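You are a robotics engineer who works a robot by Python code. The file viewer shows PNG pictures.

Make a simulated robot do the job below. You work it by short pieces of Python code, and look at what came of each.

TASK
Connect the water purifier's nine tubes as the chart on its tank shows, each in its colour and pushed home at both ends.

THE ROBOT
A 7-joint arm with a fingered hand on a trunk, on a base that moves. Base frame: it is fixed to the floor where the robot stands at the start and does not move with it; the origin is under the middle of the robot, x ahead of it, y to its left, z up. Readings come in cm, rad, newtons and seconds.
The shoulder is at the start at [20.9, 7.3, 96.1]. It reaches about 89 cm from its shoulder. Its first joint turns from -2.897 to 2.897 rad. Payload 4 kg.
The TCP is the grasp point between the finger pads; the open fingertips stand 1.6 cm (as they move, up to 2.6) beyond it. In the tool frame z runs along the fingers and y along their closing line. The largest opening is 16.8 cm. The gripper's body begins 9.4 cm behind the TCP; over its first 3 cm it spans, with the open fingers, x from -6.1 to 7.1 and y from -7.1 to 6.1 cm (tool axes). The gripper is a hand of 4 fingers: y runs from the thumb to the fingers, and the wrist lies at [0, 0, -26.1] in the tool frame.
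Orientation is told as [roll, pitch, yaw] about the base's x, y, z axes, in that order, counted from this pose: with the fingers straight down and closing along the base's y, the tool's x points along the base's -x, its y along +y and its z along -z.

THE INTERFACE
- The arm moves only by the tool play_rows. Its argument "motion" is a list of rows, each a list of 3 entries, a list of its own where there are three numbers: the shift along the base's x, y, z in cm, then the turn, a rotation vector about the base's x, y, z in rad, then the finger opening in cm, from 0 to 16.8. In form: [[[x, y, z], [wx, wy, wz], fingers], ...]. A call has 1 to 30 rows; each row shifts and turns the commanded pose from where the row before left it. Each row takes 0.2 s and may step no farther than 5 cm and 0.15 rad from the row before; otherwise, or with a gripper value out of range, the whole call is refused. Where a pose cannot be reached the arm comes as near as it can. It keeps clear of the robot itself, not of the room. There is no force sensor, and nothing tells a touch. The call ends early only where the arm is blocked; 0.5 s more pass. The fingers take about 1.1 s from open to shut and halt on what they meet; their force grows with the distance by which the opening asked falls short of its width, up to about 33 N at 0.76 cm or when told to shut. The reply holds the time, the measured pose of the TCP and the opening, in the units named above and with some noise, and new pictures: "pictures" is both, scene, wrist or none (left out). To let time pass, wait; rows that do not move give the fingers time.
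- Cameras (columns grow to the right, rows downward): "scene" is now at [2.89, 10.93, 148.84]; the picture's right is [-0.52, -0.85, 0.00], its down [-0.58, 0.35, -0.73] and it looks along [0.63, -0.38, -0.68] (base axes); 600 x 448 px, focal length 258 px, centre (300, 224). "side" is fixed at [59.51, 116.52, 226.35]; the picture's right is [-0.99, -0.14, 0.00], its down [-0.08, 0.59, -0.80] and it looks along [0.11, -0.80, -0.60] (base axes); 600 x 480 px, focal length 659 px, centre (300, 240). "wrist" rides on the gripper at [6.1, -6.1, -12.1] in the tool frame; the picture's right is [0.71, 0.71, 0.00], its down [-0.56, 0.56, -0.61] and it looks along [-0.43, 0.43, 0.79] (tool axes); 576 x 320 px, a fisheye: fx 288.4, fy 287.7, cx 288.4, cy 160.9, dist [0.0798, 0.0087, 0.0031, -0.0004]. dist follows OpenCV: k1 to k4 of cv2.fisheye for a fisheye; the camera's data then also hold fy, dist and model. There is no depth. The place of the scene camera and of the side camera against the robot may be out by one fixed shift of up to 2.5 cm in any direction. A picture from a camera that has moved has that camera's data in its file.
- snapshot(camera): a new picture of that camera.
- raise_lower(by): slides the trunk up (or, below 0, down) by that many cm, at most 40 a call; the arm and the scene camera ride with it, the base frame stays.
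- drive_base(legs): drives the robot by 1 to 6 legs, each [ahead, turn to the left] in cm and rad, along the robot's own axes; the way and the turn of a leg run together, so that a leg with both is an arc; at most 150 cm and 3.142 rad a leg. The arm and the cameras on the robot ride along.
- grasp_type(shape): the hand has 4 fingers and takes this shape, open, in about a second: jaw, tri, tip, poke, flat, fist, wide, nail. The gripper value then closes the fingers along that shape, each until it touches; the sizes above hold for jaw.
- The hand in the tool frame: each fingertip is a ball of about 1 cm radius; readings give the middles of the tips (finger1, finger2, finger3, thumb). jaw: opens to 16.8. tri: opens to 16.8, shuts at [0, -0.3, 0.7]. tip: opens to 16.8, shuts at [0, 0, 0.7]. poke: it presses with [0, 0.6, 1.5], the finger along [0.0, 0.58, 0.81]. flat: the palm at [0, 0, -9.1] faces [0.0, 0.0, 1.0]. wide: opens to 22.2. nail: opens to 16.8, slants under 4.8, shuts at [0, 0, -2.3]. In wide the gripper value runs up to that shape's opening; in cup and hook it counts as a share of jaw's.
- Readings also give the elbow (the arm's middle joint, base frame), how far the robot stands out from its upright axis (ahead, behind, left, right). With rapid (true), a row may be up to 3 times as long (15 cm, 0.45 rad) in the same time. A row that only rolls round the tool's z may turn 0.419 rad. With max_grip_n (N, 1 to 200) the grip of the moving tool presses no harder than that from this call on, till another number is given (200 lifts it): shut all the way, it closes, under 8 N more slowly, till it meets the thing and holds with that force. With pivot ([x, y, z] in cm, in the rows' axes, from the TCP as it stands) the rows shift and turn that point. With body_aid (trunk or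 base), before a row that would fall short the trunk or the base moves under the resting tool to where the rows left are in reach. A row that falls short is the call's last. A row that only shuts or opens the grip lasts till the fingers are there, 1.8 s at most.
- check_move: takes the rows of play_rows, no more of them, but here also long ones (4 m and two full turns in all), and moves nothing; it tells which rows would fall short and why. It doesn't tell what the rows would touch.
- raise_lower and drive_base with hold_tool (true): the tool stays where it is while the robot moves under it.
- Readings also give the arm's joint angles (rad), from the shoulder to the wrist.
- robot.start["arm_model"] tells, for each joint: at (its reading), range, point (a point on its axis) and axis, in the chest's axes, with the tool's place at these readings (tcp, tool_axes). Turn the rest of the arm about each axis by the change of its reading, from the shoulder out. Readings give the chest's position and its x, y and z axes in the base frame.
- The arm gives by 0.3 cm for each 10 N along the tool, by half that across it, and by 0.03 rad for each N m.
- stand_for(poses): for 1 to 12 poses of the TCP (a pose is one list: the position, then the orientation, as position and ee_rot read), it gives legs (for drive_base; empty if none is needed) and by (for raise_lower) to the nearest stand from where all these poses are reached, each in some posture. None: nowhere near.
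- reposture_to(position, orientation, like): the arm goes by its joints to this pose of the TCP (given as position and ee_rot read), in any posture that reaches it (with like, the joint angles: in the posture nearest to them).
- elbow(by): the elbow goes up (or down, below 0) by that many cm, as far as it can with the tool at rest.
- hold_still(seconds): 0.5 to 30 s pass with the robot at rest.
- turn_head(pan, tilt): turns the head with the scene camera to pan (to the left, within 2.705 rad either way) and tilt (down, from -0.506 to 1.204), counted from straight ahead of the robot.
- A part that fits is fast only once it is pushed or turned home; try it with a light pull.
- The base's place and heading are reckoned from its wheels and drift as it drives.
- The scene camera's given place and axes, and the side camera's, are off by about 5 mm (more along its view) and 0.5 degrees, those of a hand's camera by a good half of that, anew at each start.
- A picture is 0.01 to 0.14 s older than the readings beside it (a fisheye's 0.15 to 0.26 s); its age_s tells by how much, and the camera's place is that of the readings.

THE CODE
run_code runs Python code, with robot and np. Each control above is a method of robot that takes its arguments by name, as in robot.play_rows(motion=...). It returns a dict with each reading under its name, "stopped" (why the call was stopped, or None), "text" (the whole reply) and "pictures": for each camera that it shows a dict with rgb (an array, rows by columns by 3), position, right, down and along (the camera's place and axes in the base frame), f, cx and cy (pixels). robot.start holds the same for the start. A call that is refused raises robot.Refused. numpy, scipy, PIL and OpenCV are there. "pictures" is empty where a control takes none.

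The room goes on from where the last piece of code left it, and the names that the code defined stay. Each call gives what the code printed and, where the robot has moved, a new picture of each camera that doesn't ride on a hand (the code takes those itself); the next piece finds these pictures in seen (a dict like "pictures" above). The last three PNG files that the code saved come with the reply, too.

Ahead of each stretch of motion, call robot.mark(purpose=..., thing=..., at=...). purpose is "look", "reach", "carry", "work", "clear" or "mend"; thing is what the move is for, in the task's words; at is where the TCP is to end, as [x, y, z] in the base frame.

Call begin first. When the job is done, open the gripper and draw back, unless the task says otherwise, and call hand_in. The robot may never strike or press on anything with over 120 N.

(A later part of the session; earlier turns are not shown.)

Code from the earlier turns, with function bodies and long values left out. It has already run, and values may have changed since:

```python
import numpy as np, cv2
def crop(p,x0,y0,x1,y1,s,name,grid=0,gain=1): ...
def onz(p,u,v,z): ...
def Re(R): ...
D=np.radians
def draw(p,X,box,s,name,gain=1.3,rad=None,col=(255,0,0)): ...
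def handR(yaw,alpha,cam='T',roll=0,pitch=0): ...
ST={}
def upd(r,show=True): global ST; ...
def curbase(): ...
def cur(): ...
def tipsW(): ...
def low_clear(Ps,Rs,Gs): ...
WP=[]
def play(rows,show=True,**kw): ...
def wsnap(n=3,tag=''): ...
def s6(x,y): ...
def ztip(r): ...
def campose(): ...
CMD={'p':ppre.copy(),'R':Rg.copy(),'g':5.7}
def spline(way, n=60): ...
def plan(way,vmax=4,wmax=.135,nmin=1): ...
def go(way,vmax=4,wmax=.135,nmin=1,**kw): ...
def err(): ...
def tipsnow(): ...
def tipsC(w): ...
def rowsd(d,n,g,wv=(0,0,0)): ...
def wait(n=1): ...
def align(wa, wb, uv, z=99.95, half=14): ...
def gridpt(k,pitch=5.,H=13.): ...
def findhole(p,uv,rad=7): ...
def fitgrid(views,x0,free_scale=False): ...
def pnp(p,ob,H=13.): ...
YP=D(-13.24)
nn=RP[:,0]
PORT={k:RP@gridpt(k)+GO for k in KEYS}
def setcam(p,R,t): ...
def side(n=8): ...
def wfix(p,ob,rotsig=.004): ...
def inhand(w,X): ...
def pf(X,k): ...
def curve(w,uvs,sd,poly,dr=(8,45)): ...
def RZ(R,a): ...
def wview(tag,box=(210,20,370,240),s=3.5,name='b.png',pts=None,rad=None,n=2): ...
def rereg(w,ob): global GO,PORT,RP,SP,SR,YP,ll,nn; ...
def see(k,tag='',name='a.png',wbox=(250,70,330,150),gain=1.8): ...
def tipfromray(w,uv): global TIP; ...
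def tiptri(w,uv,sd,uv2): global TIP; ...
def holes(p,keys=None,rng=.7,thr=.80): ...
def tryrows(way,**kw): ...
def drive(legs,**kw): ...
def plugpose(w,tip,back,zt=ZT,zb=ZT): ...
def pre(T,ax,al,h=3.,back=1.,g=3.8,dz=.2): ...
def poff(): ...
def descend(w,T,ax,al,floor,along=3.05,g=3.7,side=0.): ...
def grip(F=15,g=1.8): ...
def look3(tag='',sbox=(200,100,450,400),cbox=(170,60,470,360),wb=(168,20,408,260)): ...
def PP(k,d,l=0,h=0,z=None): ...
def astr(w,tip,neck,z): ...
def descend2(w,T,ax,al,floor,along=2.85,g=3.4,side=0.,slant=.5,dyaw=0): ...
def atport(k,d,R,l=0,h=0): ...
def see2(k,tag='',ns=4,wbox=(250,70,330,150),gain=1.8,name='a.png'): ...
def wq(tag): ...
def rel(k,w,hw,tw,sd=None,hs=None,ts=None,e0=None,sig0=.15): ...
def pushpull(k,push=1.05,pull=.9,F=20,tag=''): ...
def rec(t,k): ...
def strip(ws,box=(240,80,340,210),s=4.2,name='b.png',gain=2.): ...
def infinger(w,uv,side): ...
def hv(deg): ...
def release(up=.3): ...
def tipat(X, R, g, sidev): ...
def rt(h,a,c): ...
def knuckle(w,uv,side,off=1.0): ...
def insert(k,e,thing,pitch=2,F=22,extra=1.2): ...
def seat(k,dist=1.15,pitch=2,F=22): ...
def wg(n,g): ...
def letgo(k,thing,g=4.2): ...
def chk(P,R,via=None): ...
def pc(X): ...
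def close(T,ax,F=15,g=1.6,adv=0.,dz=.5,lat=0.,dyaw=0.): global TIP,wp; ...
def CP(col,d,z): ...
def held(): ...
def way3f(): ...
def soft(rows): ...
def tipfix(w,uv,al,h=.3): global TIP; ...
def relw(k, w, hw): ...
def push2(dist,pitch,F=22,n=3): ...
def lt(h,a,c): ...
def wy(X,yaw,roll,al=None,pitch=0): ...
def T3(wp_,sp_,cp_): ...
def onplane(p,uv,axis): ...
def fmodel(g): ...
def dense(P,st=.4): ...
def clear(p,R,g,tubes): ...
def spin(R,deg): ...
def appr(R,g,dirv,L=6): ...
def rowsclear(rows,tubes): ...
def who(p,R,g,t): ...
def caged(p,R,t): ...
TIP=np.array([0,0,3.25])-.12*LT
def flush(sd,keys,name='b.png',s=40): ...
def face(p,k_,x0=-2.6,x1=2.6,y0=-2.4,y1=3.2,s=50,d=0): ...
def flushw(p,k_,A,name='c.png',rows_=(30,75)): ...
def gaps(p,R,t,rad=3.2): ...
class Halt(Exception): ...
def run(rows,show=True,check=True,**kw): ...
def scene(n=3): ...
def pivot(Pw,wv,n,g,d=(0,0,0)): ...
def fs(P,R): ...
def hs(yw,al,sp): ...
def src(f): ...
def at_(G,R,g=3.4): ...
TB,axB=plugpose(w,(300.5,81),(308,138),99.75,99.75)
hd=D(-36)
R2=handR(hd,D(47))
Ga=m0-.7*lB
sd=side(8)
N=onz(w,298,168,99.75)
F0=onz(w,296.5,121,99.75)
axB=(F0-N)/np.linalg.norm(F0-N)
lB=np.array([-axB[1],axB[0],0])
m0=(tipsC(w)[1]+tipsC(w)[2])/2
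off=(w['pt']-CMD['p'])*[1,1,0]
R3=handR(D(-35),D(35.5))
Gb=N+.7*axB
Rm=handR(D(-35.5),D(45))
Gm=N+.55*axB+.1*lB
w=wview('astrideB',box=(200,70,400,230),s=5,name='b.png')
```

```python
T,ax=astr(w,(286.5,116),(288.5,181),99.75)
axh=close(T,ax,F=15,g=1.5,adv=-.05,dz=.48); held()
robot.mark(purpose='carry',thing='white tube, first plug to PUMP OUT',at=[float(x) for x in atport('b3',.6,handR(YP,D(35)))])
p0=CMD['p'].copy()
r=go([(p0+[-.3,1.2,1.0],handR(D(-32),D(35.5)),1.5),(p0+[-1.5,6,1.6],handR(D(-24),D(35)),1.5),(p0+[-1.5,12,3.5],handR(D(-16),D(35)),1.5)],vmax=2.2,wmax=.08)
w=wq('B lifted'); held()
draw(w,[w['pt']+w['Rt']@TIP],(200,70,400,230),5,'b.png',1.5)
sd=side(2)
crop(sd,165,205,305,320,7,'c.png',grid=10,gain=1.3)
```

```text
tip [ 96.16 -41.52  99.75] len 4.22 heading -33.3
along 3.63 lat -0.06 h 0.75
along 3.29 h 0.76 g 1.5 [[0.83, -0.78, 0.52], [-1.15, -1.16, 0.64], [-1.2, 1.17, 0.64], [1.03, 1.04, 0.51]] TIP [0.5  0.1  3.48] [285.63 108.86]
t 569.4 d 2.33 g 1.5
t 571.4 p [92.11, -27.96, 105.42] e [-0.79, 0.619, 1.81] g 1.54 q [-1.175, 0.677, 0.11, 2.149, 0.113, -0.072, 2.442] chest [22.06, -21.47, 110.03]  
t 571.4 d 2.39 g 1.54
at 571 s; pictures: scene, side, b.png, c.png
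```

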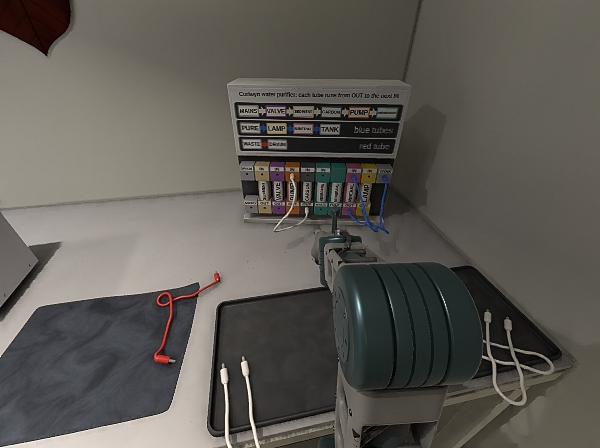

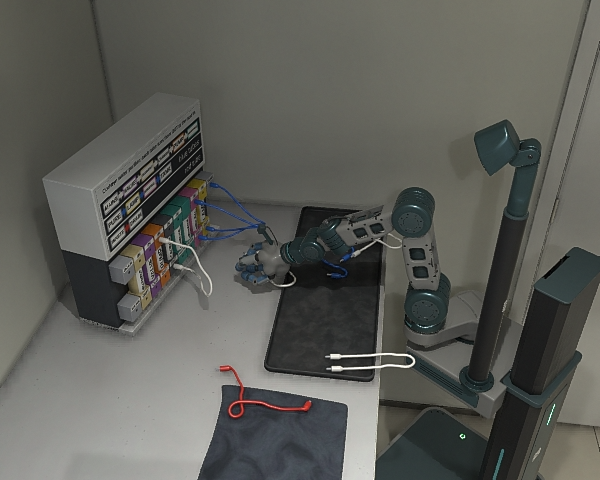

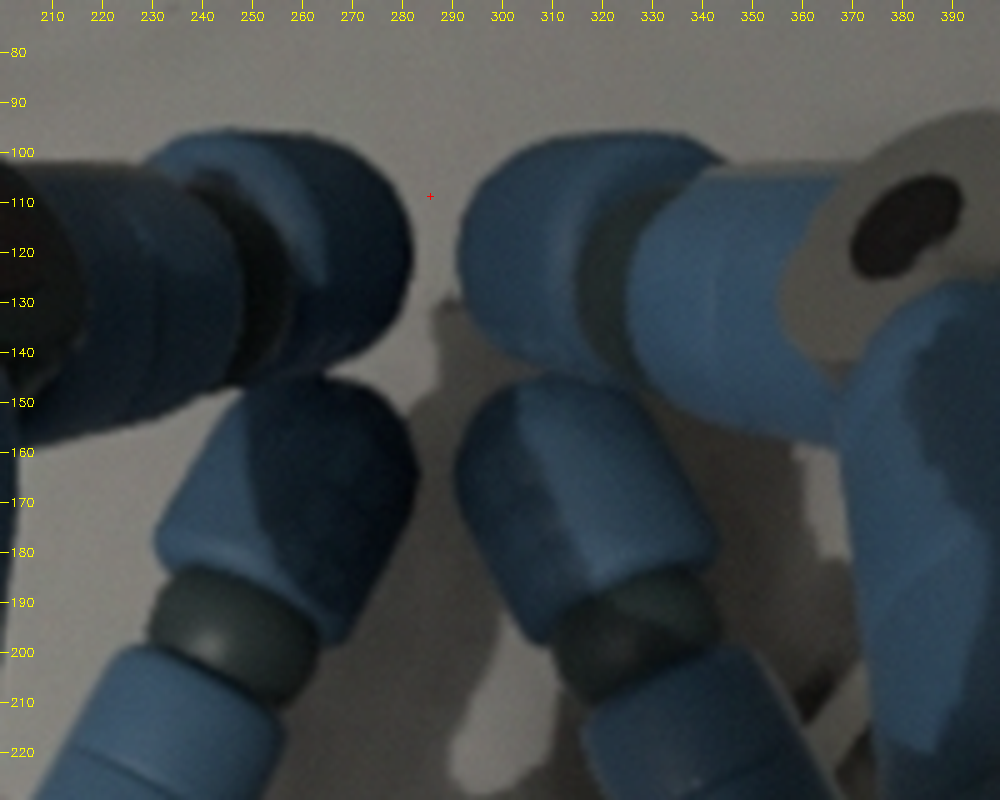

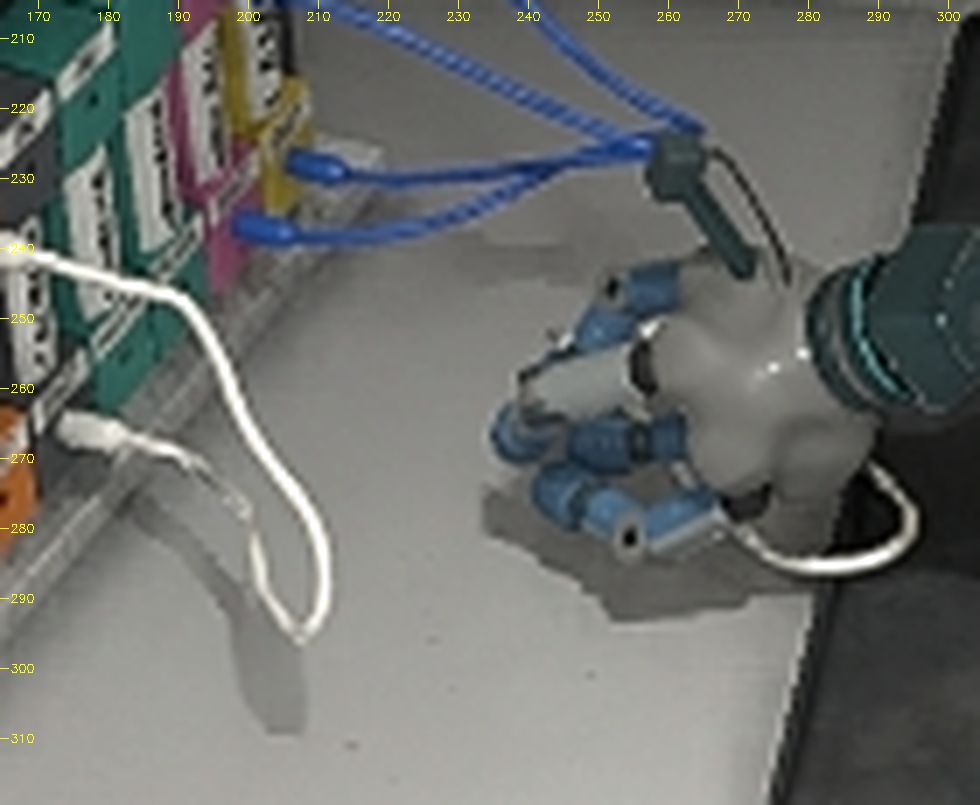

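```python
w=wsnap(2,'miss'); crop(w,280,40,576,320,3.5,'b.png',grid=20,gain=1.7)
wp0=[x for x in WP if x.get('tag')=='pinched'][-1]; crop(wp0,200,70,400,260,5,'a.png',grid=10,gain=1.7); print(tipsC(wp0).round(2))
```

```text
[[ 93.84 -40.97 102.2 ]
 [ 92.76 -40.68 100.53]
 [ 94.07 -38.75 100.49]
 [ 94.97 -39.54 102.37]]
at 571 s; pictures: b.png, a.png
```

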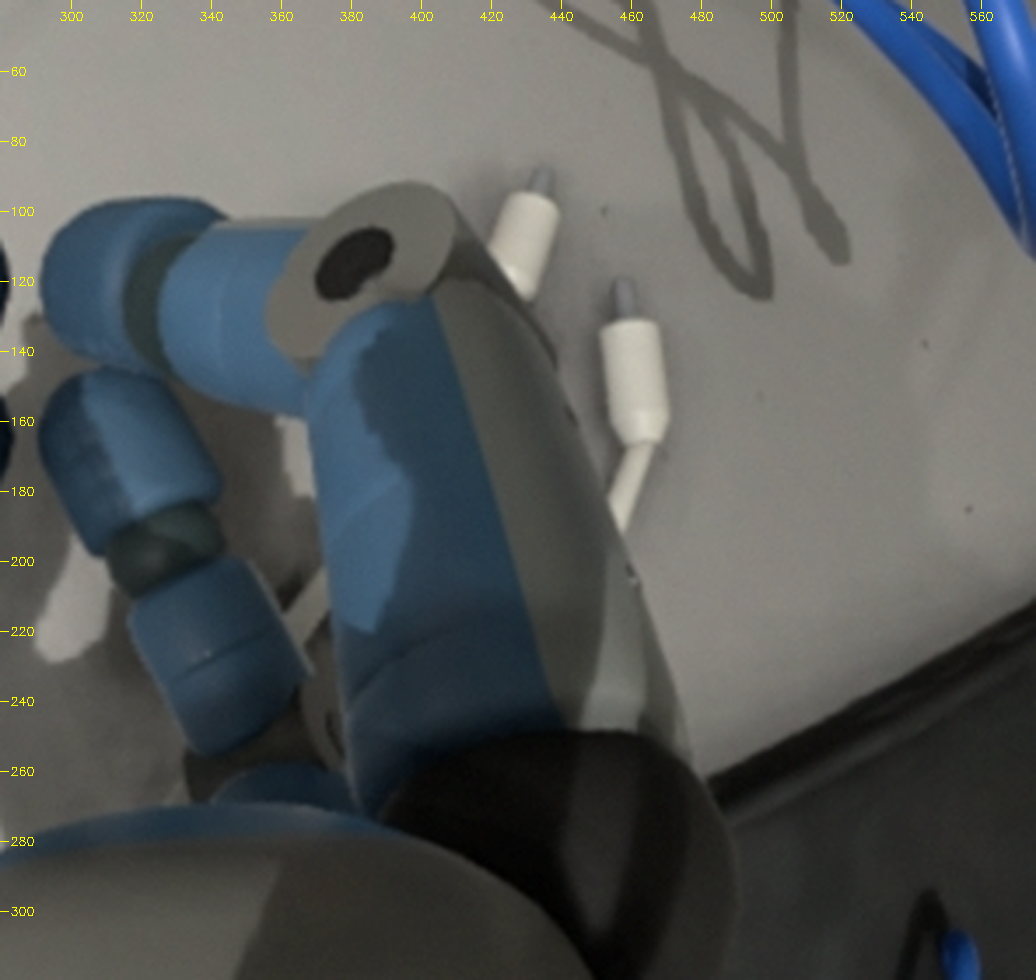

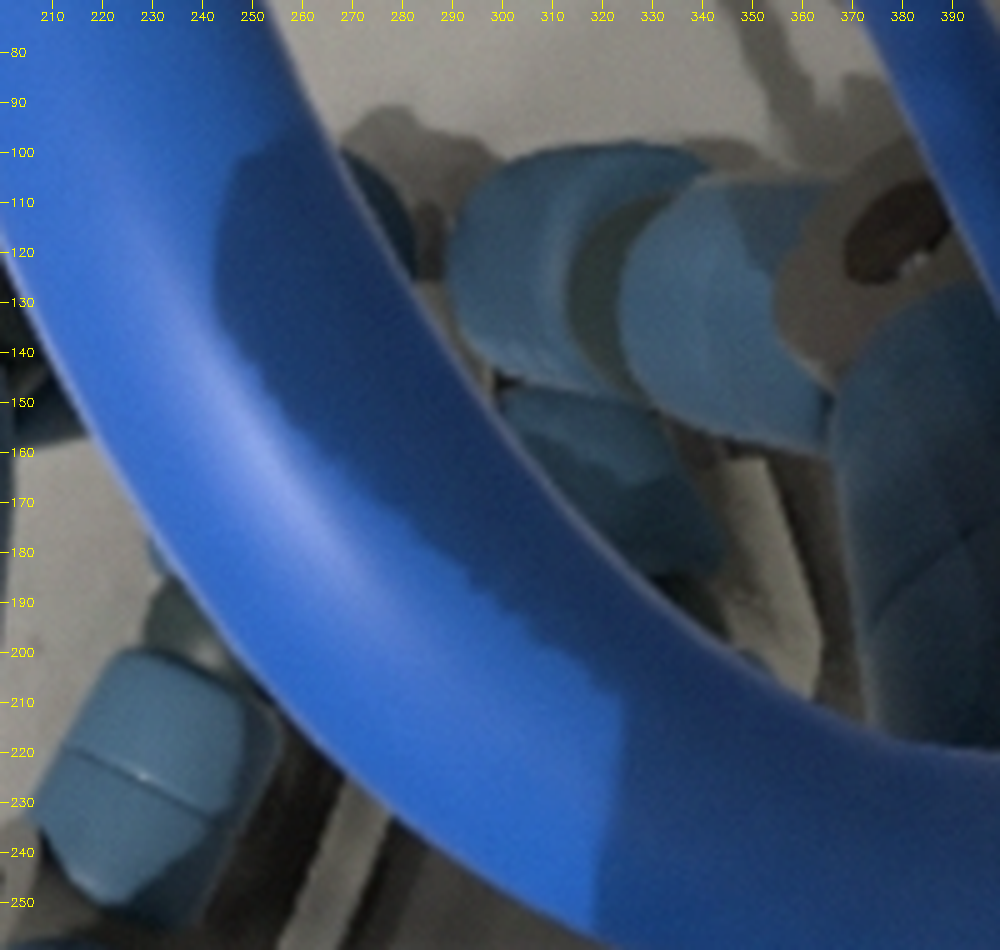

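```python
TA,axA=plugpose(w,(457,119),(463,166),99.75,99.75)
TB,axB=plugpose(w,(435.5,88),(423,124),99.75,99.75); lB=np.array([-axB[1],axB[0],0])
for nm,X in [('Atip',TA),('Aneck',TA-4.05*axA),('legB',onz(w,368,212,99.6)),('legA',onz(w,455,188,99.7))]: print(nm,X.round(1),round((X-TB)@axB,1),round((X-TB)@lB,1))
```

```text
tip [ 92.74 -42.65  99.75] len 4.07 heading -20.2
tip [ 95.9  -42.06  99.75] len 3.91 heading -44.4
Atip [ 92.7 -42.7  99.8] -1.8 -2.6
Aneck [ 88.9 -41.3  99.8] -5.5 -4.3
legB [ 88.  -32.5  99.6] -12.3 1.3
legA [ 87.5 -39.8  99.7] -7.6 -4.2
at 571 s; pictures: none, as the robot has not moved
```

```python
off=np.array([.05,-.15,0]); hd=D(-41); R2=handR(hd,D(45)); R3=handR(hd,D(35.5))
def GB(al,lat,z): G=TB+al*axB+lat*lB; G[2]=z; return G
robot.mark(purpose='reach',thing='white tube, first plug',at=[float(x) for x in at_(GB(-3.3,0,100.1),R3)])
r=go([(at_(GB(-8,1.5,103),handR(D(-32),D(42))),handR(D(-32),D(42)),3.4),(at_(GB(-5.3,0,101.6),R2)-off,R2,3.4),(at_(GB(-4.8,0,100.4),R2)-off,R2,3.4)],vmax=2,wmax=.1,show=False)
r=go([(at_(GB(-3.5,-.45,100.35),R2,5.4)-off,R2,5.4)],vmax=.6,wmax=.1,show=False)
r=go([(at_(GB(-3.4,0,100.25),R3)-off,R3,3.4)],vmax=.6,wmax=.06)
w=wview('astrideB',box=(200,70,400,230),s=5,name='b.png'); print(tipsC(w).round(2),w['pt']-CMD['p'])
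```

```text
t 576.3 p [93.8, -40.05, 102.1] e [-0.781, 0.613, 1.381] g 3.71 q [-1.134, 0.649, 0.408, 1.868, 0.445, -0.002, 2.71] chest [22.05, -21.47, 110.03]  
[[ 93.94 -42.39 103.39]
 [ 92.38 -41.02 100.45]
 [ 94.7  -38.34 100.56]
 [ 96.35 -39.77 103.3 ]] [ 0.23 -0.26  0.05]
at 577 s; pictures: scene, side, b.png
```

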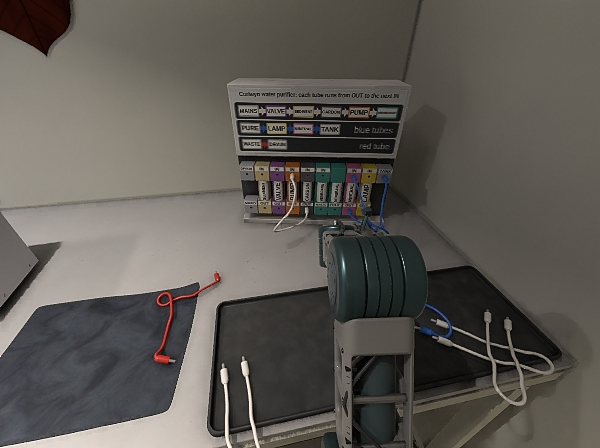

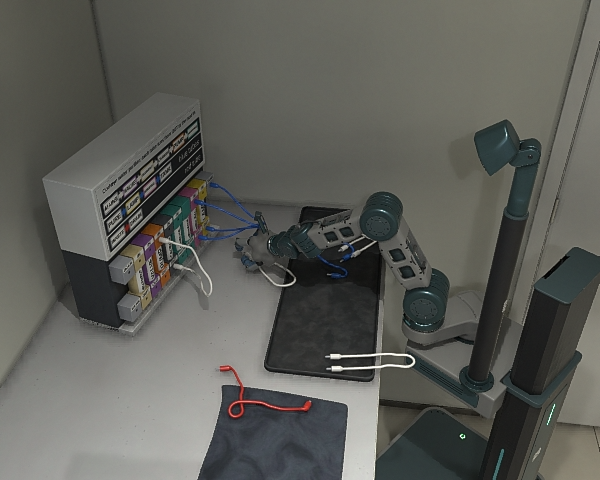

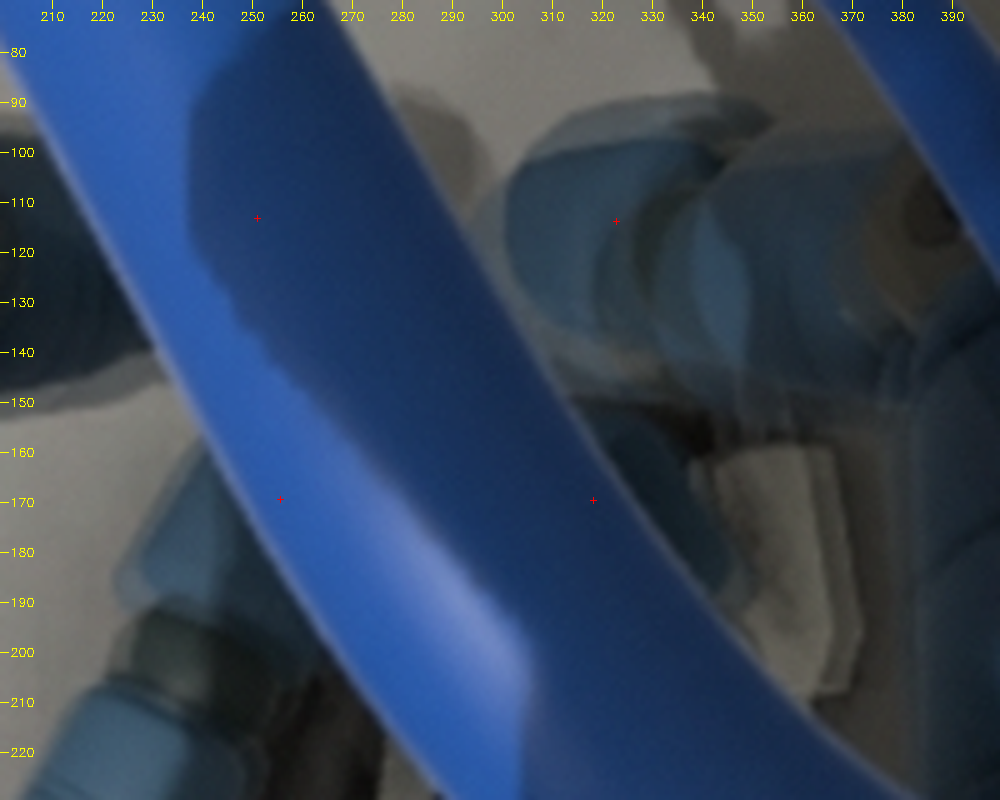

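```python
w=wsnap(2,'astrideB'); draw(w,np.vstack([tipsC(w),TB,TB-4.05*axB]),(200,70,400,280),4.5,'b.png',1.8); print(tipsC(w).round(2),w['pt']-CMD['p'],ST['gripper_width'])
sd=side(8)
draw(sd,np.vstack([TB,TB-4.05*axB]),(225,225,285,280),16,'c.png',1.3)
```

```text
[[ 93.95 -42.4  103.39]
 [ 92.39 -41.03 100.45]
 [ 94.7  -38.35 100.56]
 [ 96.35 -39.78 103.3 ]] [ 0.23 -0.27  0.05] 3.71
at 577 s; pictures: b.png, c.png
```

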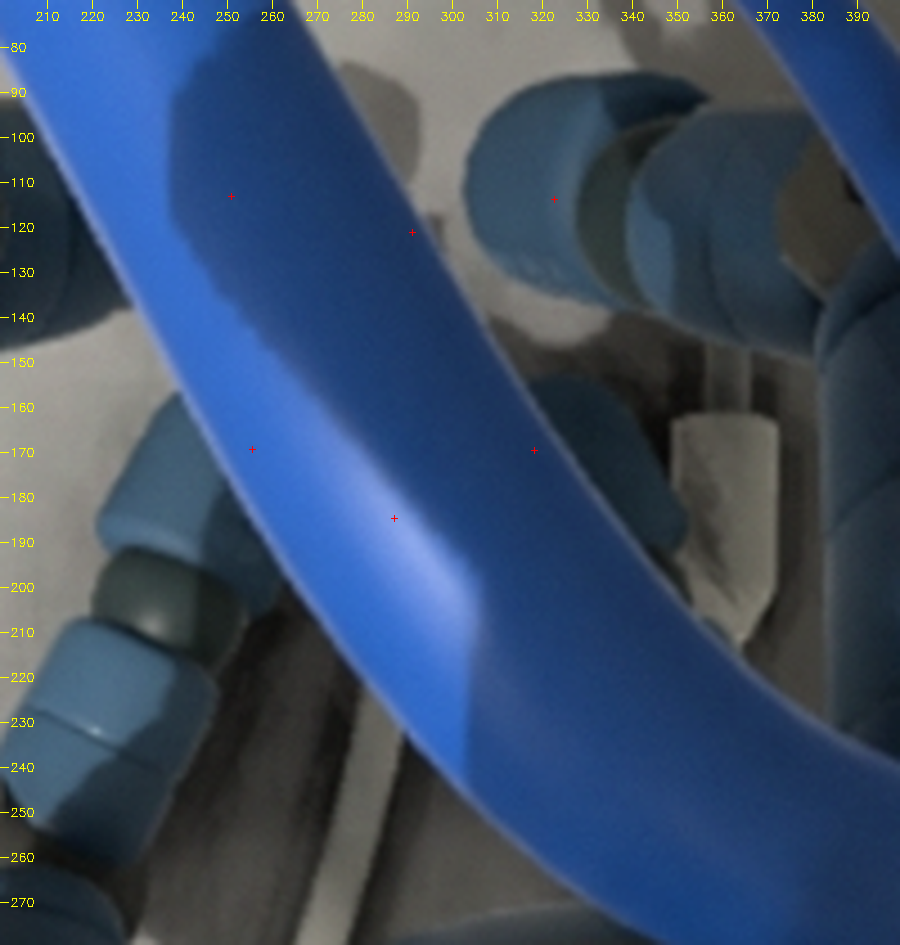

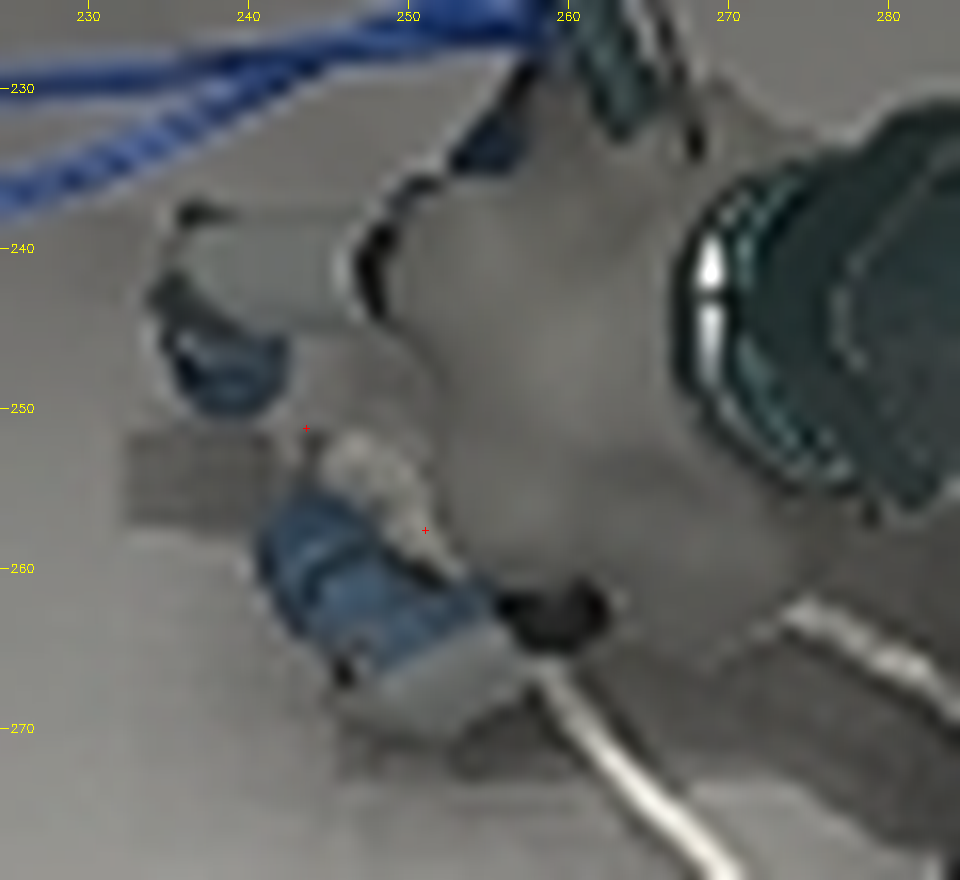

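```python
r=run(rowsd([0,0,-.42]-.1*axB,1,3.4)+wg(1,3.4),show=False)
w=wq('down'); print(tipsC(w).round(2),w['pt']-CMD['p'])
axh=close(TB,axB,F=15,g=1.5,adv=0,dz=.48); ok=held()
print(tipsC(wp).round(2),wp['pt']-CMD['p'])
draw(wp,[wp['pt']+wp['Rt']@TIP],(200,70,400,280),4.5,'b.png',1.8)
```

```text
[[ 93.81 -42.62 102.89]
 [ 92.26 -41.15 100.06]
 [ 94.55 -38.37 100.06]
 [ 96.32 -39.76 103.07]] [ 0.08 -0.33  0.12]
along 3.54 h 0.43 g 2.48 [[0.61, -0.58, -0.1], [-1.23, -1.24, 0.4], [-1.34, 1.22, 0.34], [0.8, 0.9, 0.22]] TIP [ 0.55 -0.21  3.41] [290.81 108.71]
t 578.9 d 2.47 g 2.48
[[ 93.49 -40.55 101.99]
 [ 92.54 -40.61 100.21]
 [ 94.08 -38.68 100.15]
 [ 94.74 -39.69 101.95]] [-0.06 -0.15  0.18]
at 579 s; pictures: scene, side, b.png
```

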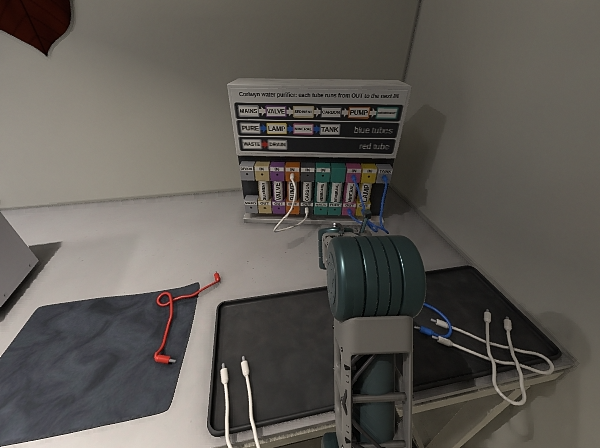

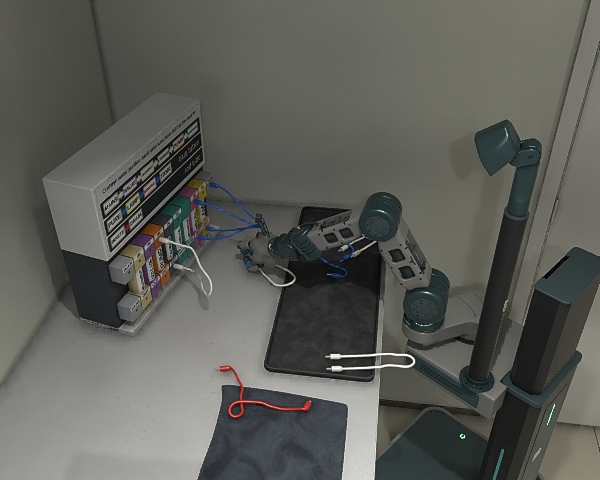

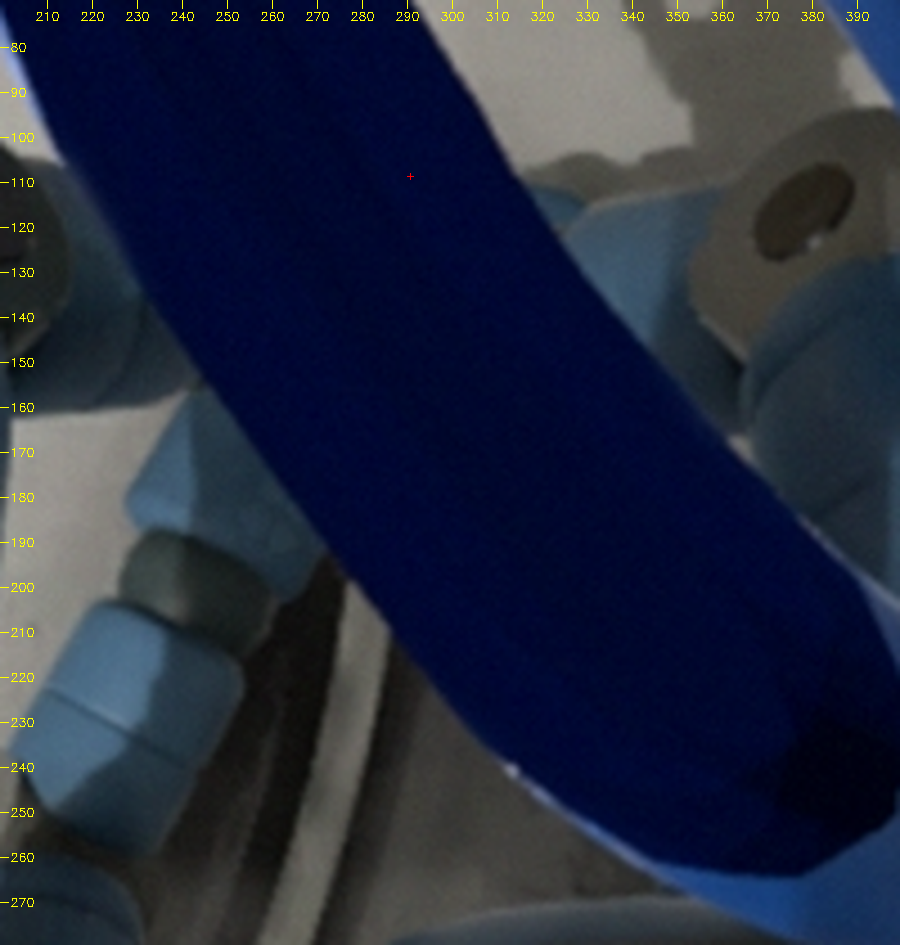

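```python
robot.mark(purpose='carry',thing='white tube, first plug to PUMP OUT',at=[float(x) for x in atport('b3',.6,handR(YP,D(35)))])
p0=CMD['p'].copy()
r=go([(p0+[-.4,1.0,1.1],handR(D(-38),D(35.5)),1.5),(p0+[-1.6,6,2.0],handR(D(-27),D(35)),1.5),(p0+[-1.2,13,4.2],handR(D(-16),D(35)),1.5)],vmax=2.2,wmax=.08)
w=wq('B lifted'); held()
draw(w,[w['pt']+w['Rt']@TIP],(200,70,400,230),5,'b.png',1.5)
sd=side(2)
crop(sd,165,205,305,320,7,'c.png',grid=10,gain=1.3)
```

```text
t 581.3 p [92.55, -26.93, 105.33] e [-0.792, 0.621, 1.812] g 2.19 q [-1.21, 0.695, 0.133, 2.124, 0.127, -0.072, 2.45] chest [22.0, -21.42, 110.08]  
t 581.3 d 2.43 g 2.19
at 582 s; pictures: scene, side, b.png, c.png
```

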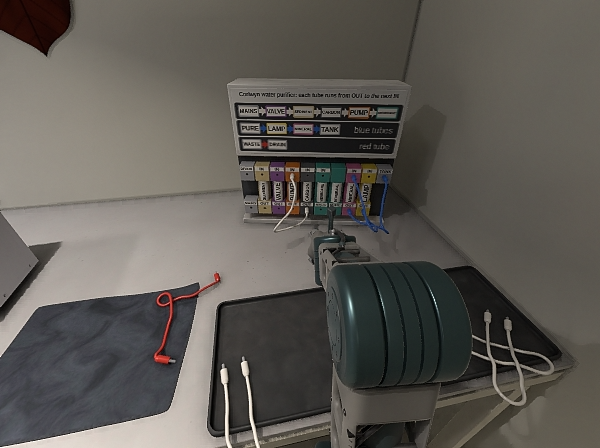

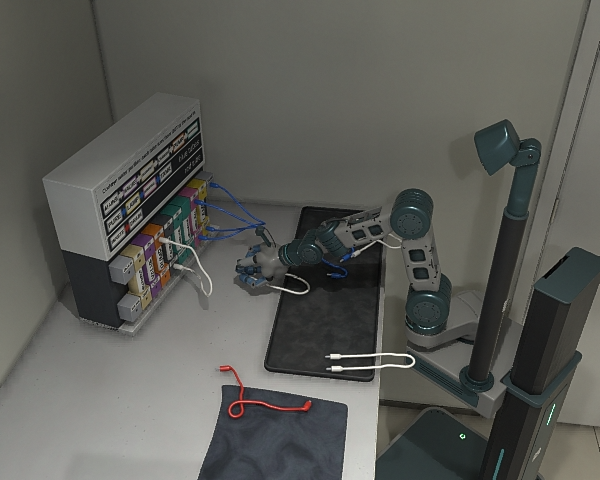

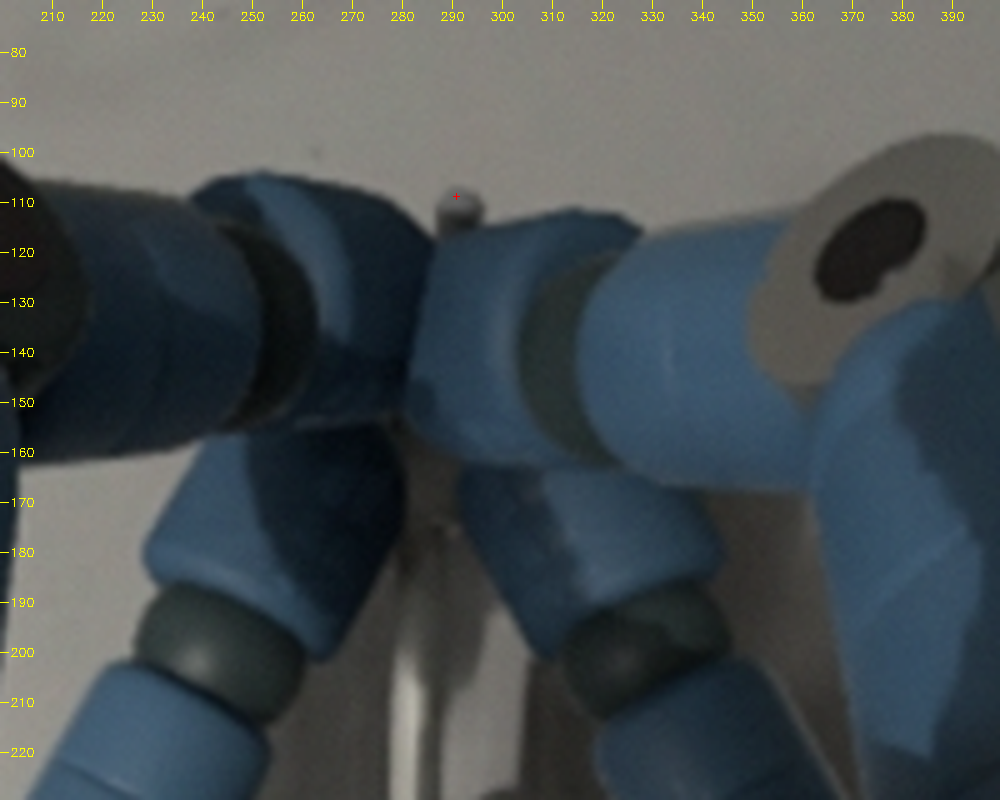

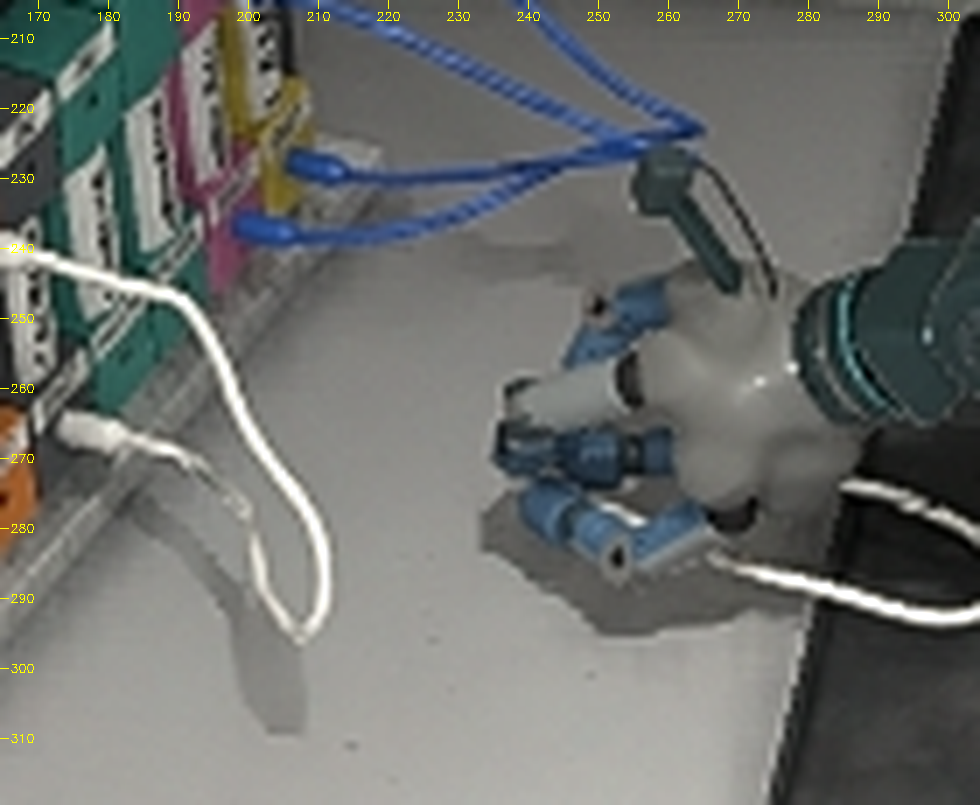

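```python
tipfix(w,(291.3,108.5),35)
Rb=handR(YP,D(35),roll=D(10)); R0_=handR(YP,D(35))
way=[(atport('b3',11.5,R0_,l=-8,h=.6),R0_,1.5),(atport('b3',6,Rb,l=-3,h=2.0),Rb,1.5),(atport('b3',2.4,Rb,l=-.5,h=1.3),Rb,1.5),(atport('b3',1.2,Rb,l=0,h=0.1),Rb,1.5)]
r=go(way,vmax=2.2,wmax=.08)
held()
w,sd=see2('b3','near b3',ns=3)
crop(sd,140,215,260,320,8,'c.png',grid=10,gain=1.3)
```

```text
TIP [ 0.5  -0.24  3.54]
t 587.1 p [109.43, -19.29, 107.65] e [-0.885, 0.467, 1.804] g 2.17 q [-1.084, 0.393, 0.623, 1.312, 0.143, 0.241, 2.627] chest [21.99, -21.43, 110.08]  
t 587.1 d 2.43 g 2.17
near b3 ['b0', 'b3', 'b5', 'b6'] res 0.04 tip [-1.15  0.11  0.1 ] off cmd [ 0.05  0.12 -0.  ] chest [-0.   -0.12  0.01] g 2.17 [[0.53, -0.5, 0.0], [-1.23, -1.16, 0.52], [-1.27, 1.27, 0.52], [0.8, 0.9, 0.22]]
at 587 s; pictures: scene, side, a.png, c.png
```

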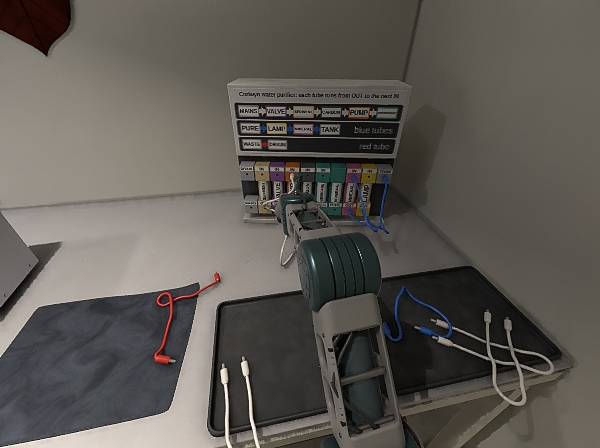

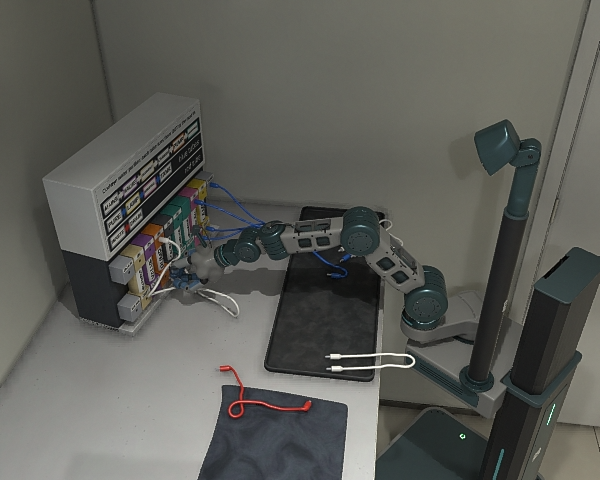

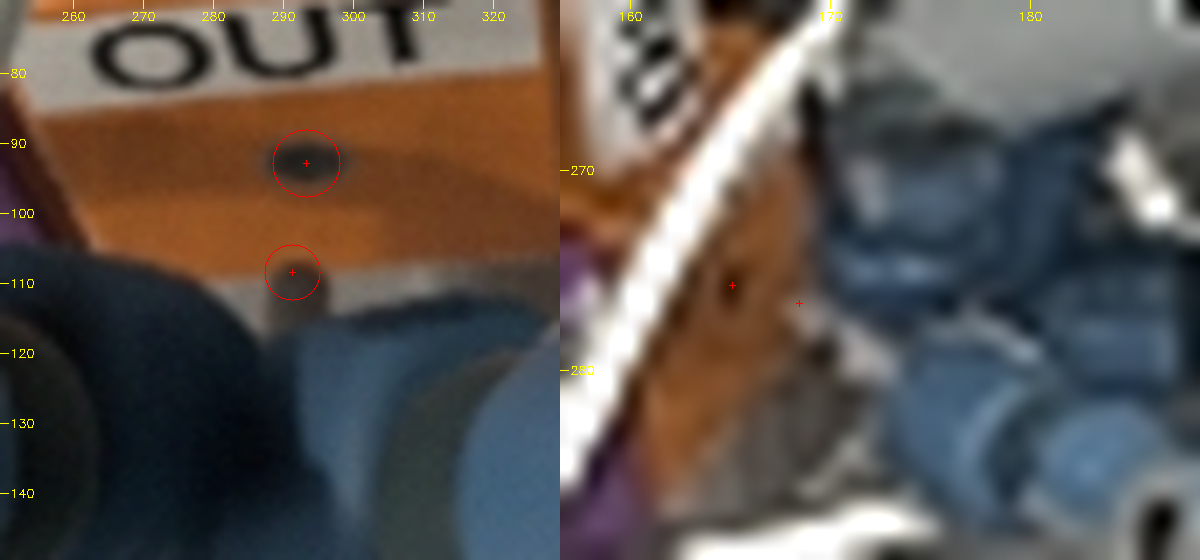

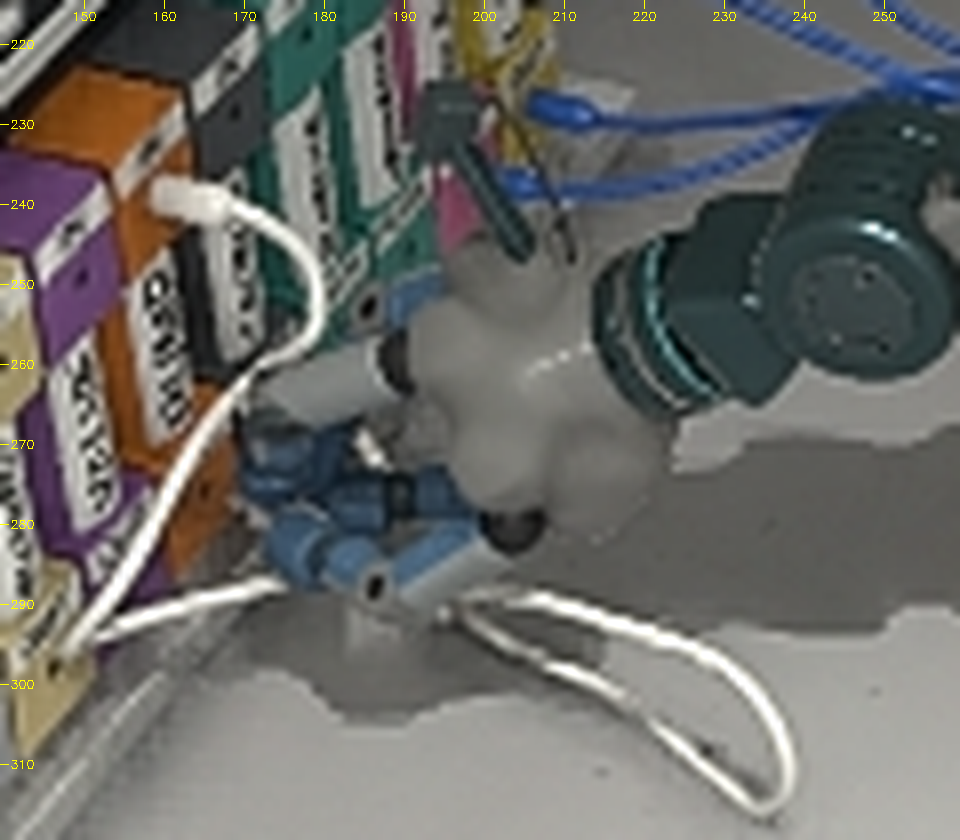

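```python
sd=side(10)
Xp=w['pt']+w['Rt']@TIP
draw(sd,[Xp,Xp-1.3*nn,Xp-4.05*nn,PORT['b3']],(160,266,186,288),36,'c.png',1.5)
e=rel('b3',w,(293.3,92.8),(292,109.5),sd,(165,275.8),(168.4,277)); e2=relw('b3',w,(293.3,92.8))
```

```text
rel [-1.15  0.09 -0.03] [-0.  -0.   0.1  0.1]
e [-1.15  0.12  0.1 ]
at 587 s; pictures: c.png
```

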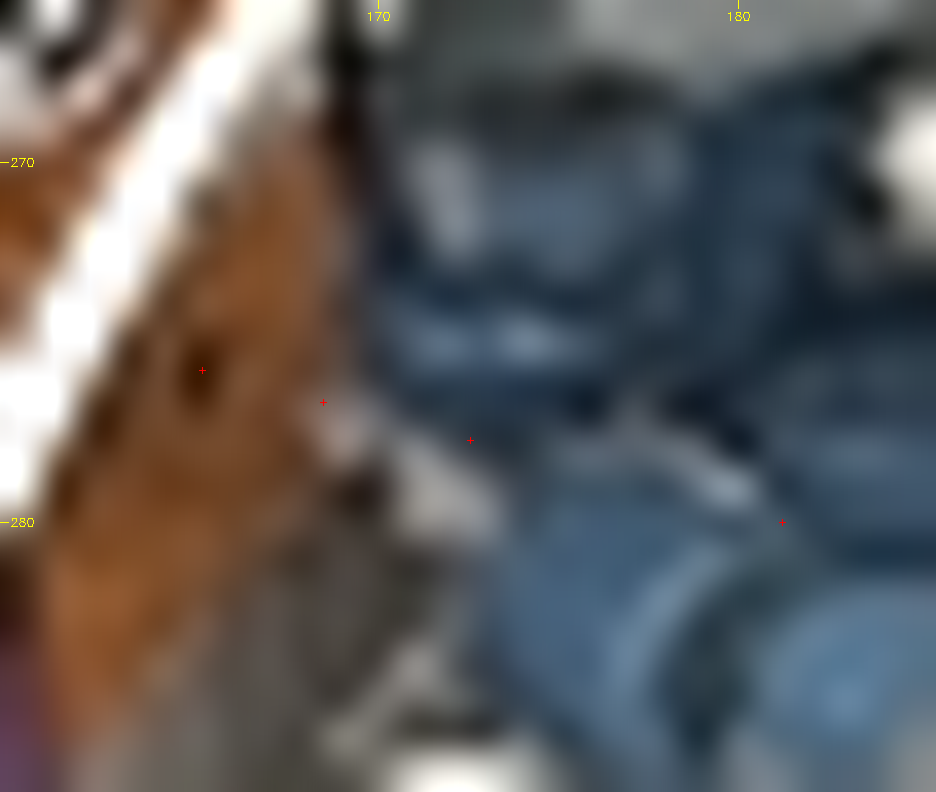

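```python
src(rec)
w1=insert('b3',np.array([-1.13,.09,-.08]),'white tube, plug into PUMP OUT')
held()
w,sd=see2('b3','in b3',ns=3)
```

```text
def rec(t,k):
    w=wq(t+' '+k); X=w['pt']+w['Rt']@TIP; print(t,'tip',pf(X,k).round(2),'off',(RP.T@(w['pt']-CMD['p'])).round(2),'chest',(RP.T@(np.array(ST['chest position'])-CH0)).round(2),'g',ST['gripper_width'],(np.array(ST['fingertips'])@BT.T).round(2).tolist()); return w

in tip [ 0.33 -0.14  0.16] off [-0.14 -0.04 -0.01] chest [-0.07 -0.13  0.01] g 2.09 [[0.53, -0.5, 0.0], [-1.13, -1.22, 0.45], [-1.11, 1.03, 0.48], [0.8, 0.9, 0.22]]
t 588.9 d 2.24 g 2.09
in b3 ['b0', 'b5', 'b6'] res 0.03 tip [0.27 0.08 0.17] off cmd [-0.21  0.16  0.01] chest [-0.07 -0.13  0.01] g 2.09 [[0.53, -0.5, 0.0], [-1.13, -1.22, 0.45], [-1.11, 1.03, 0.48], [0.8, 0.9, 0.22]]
at 589 s; pictures: scene, side, a.png
```

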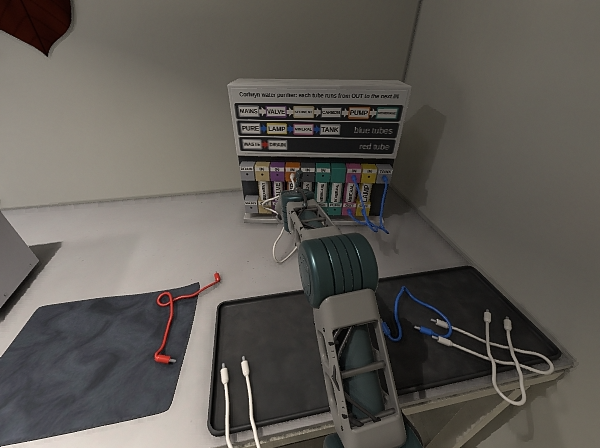

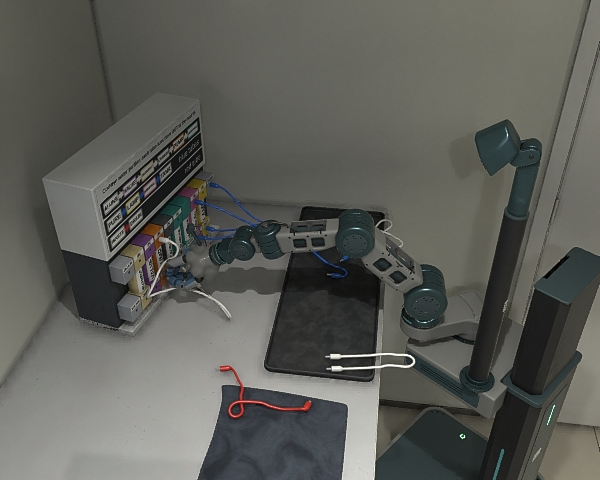

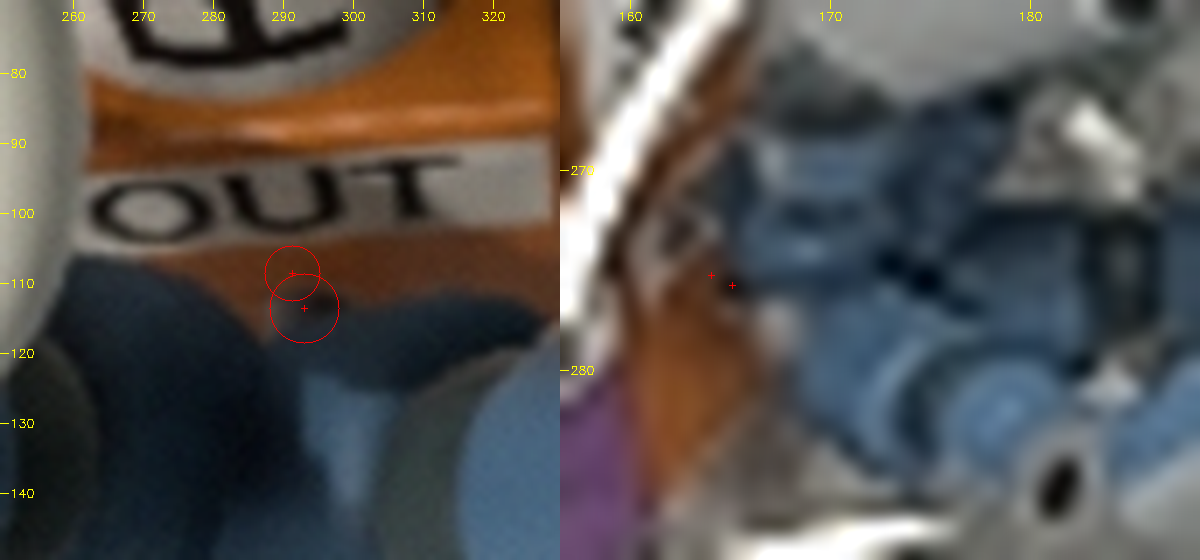

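```python
w=wsnap(4,'in b3 look'); crop(w,255,95,325,235,7,'b.png',grid=10,gain=2.2)
sd=side(10)
crop(sd,145,250,245,325,10,'c.png',grid=5,gain=1.4)
crop(sd,158,268,184,290,36,'a.png',grid=5,gain=1.5)
```

```text
at 589 s; pictures: b.png, c.png, a.png
```

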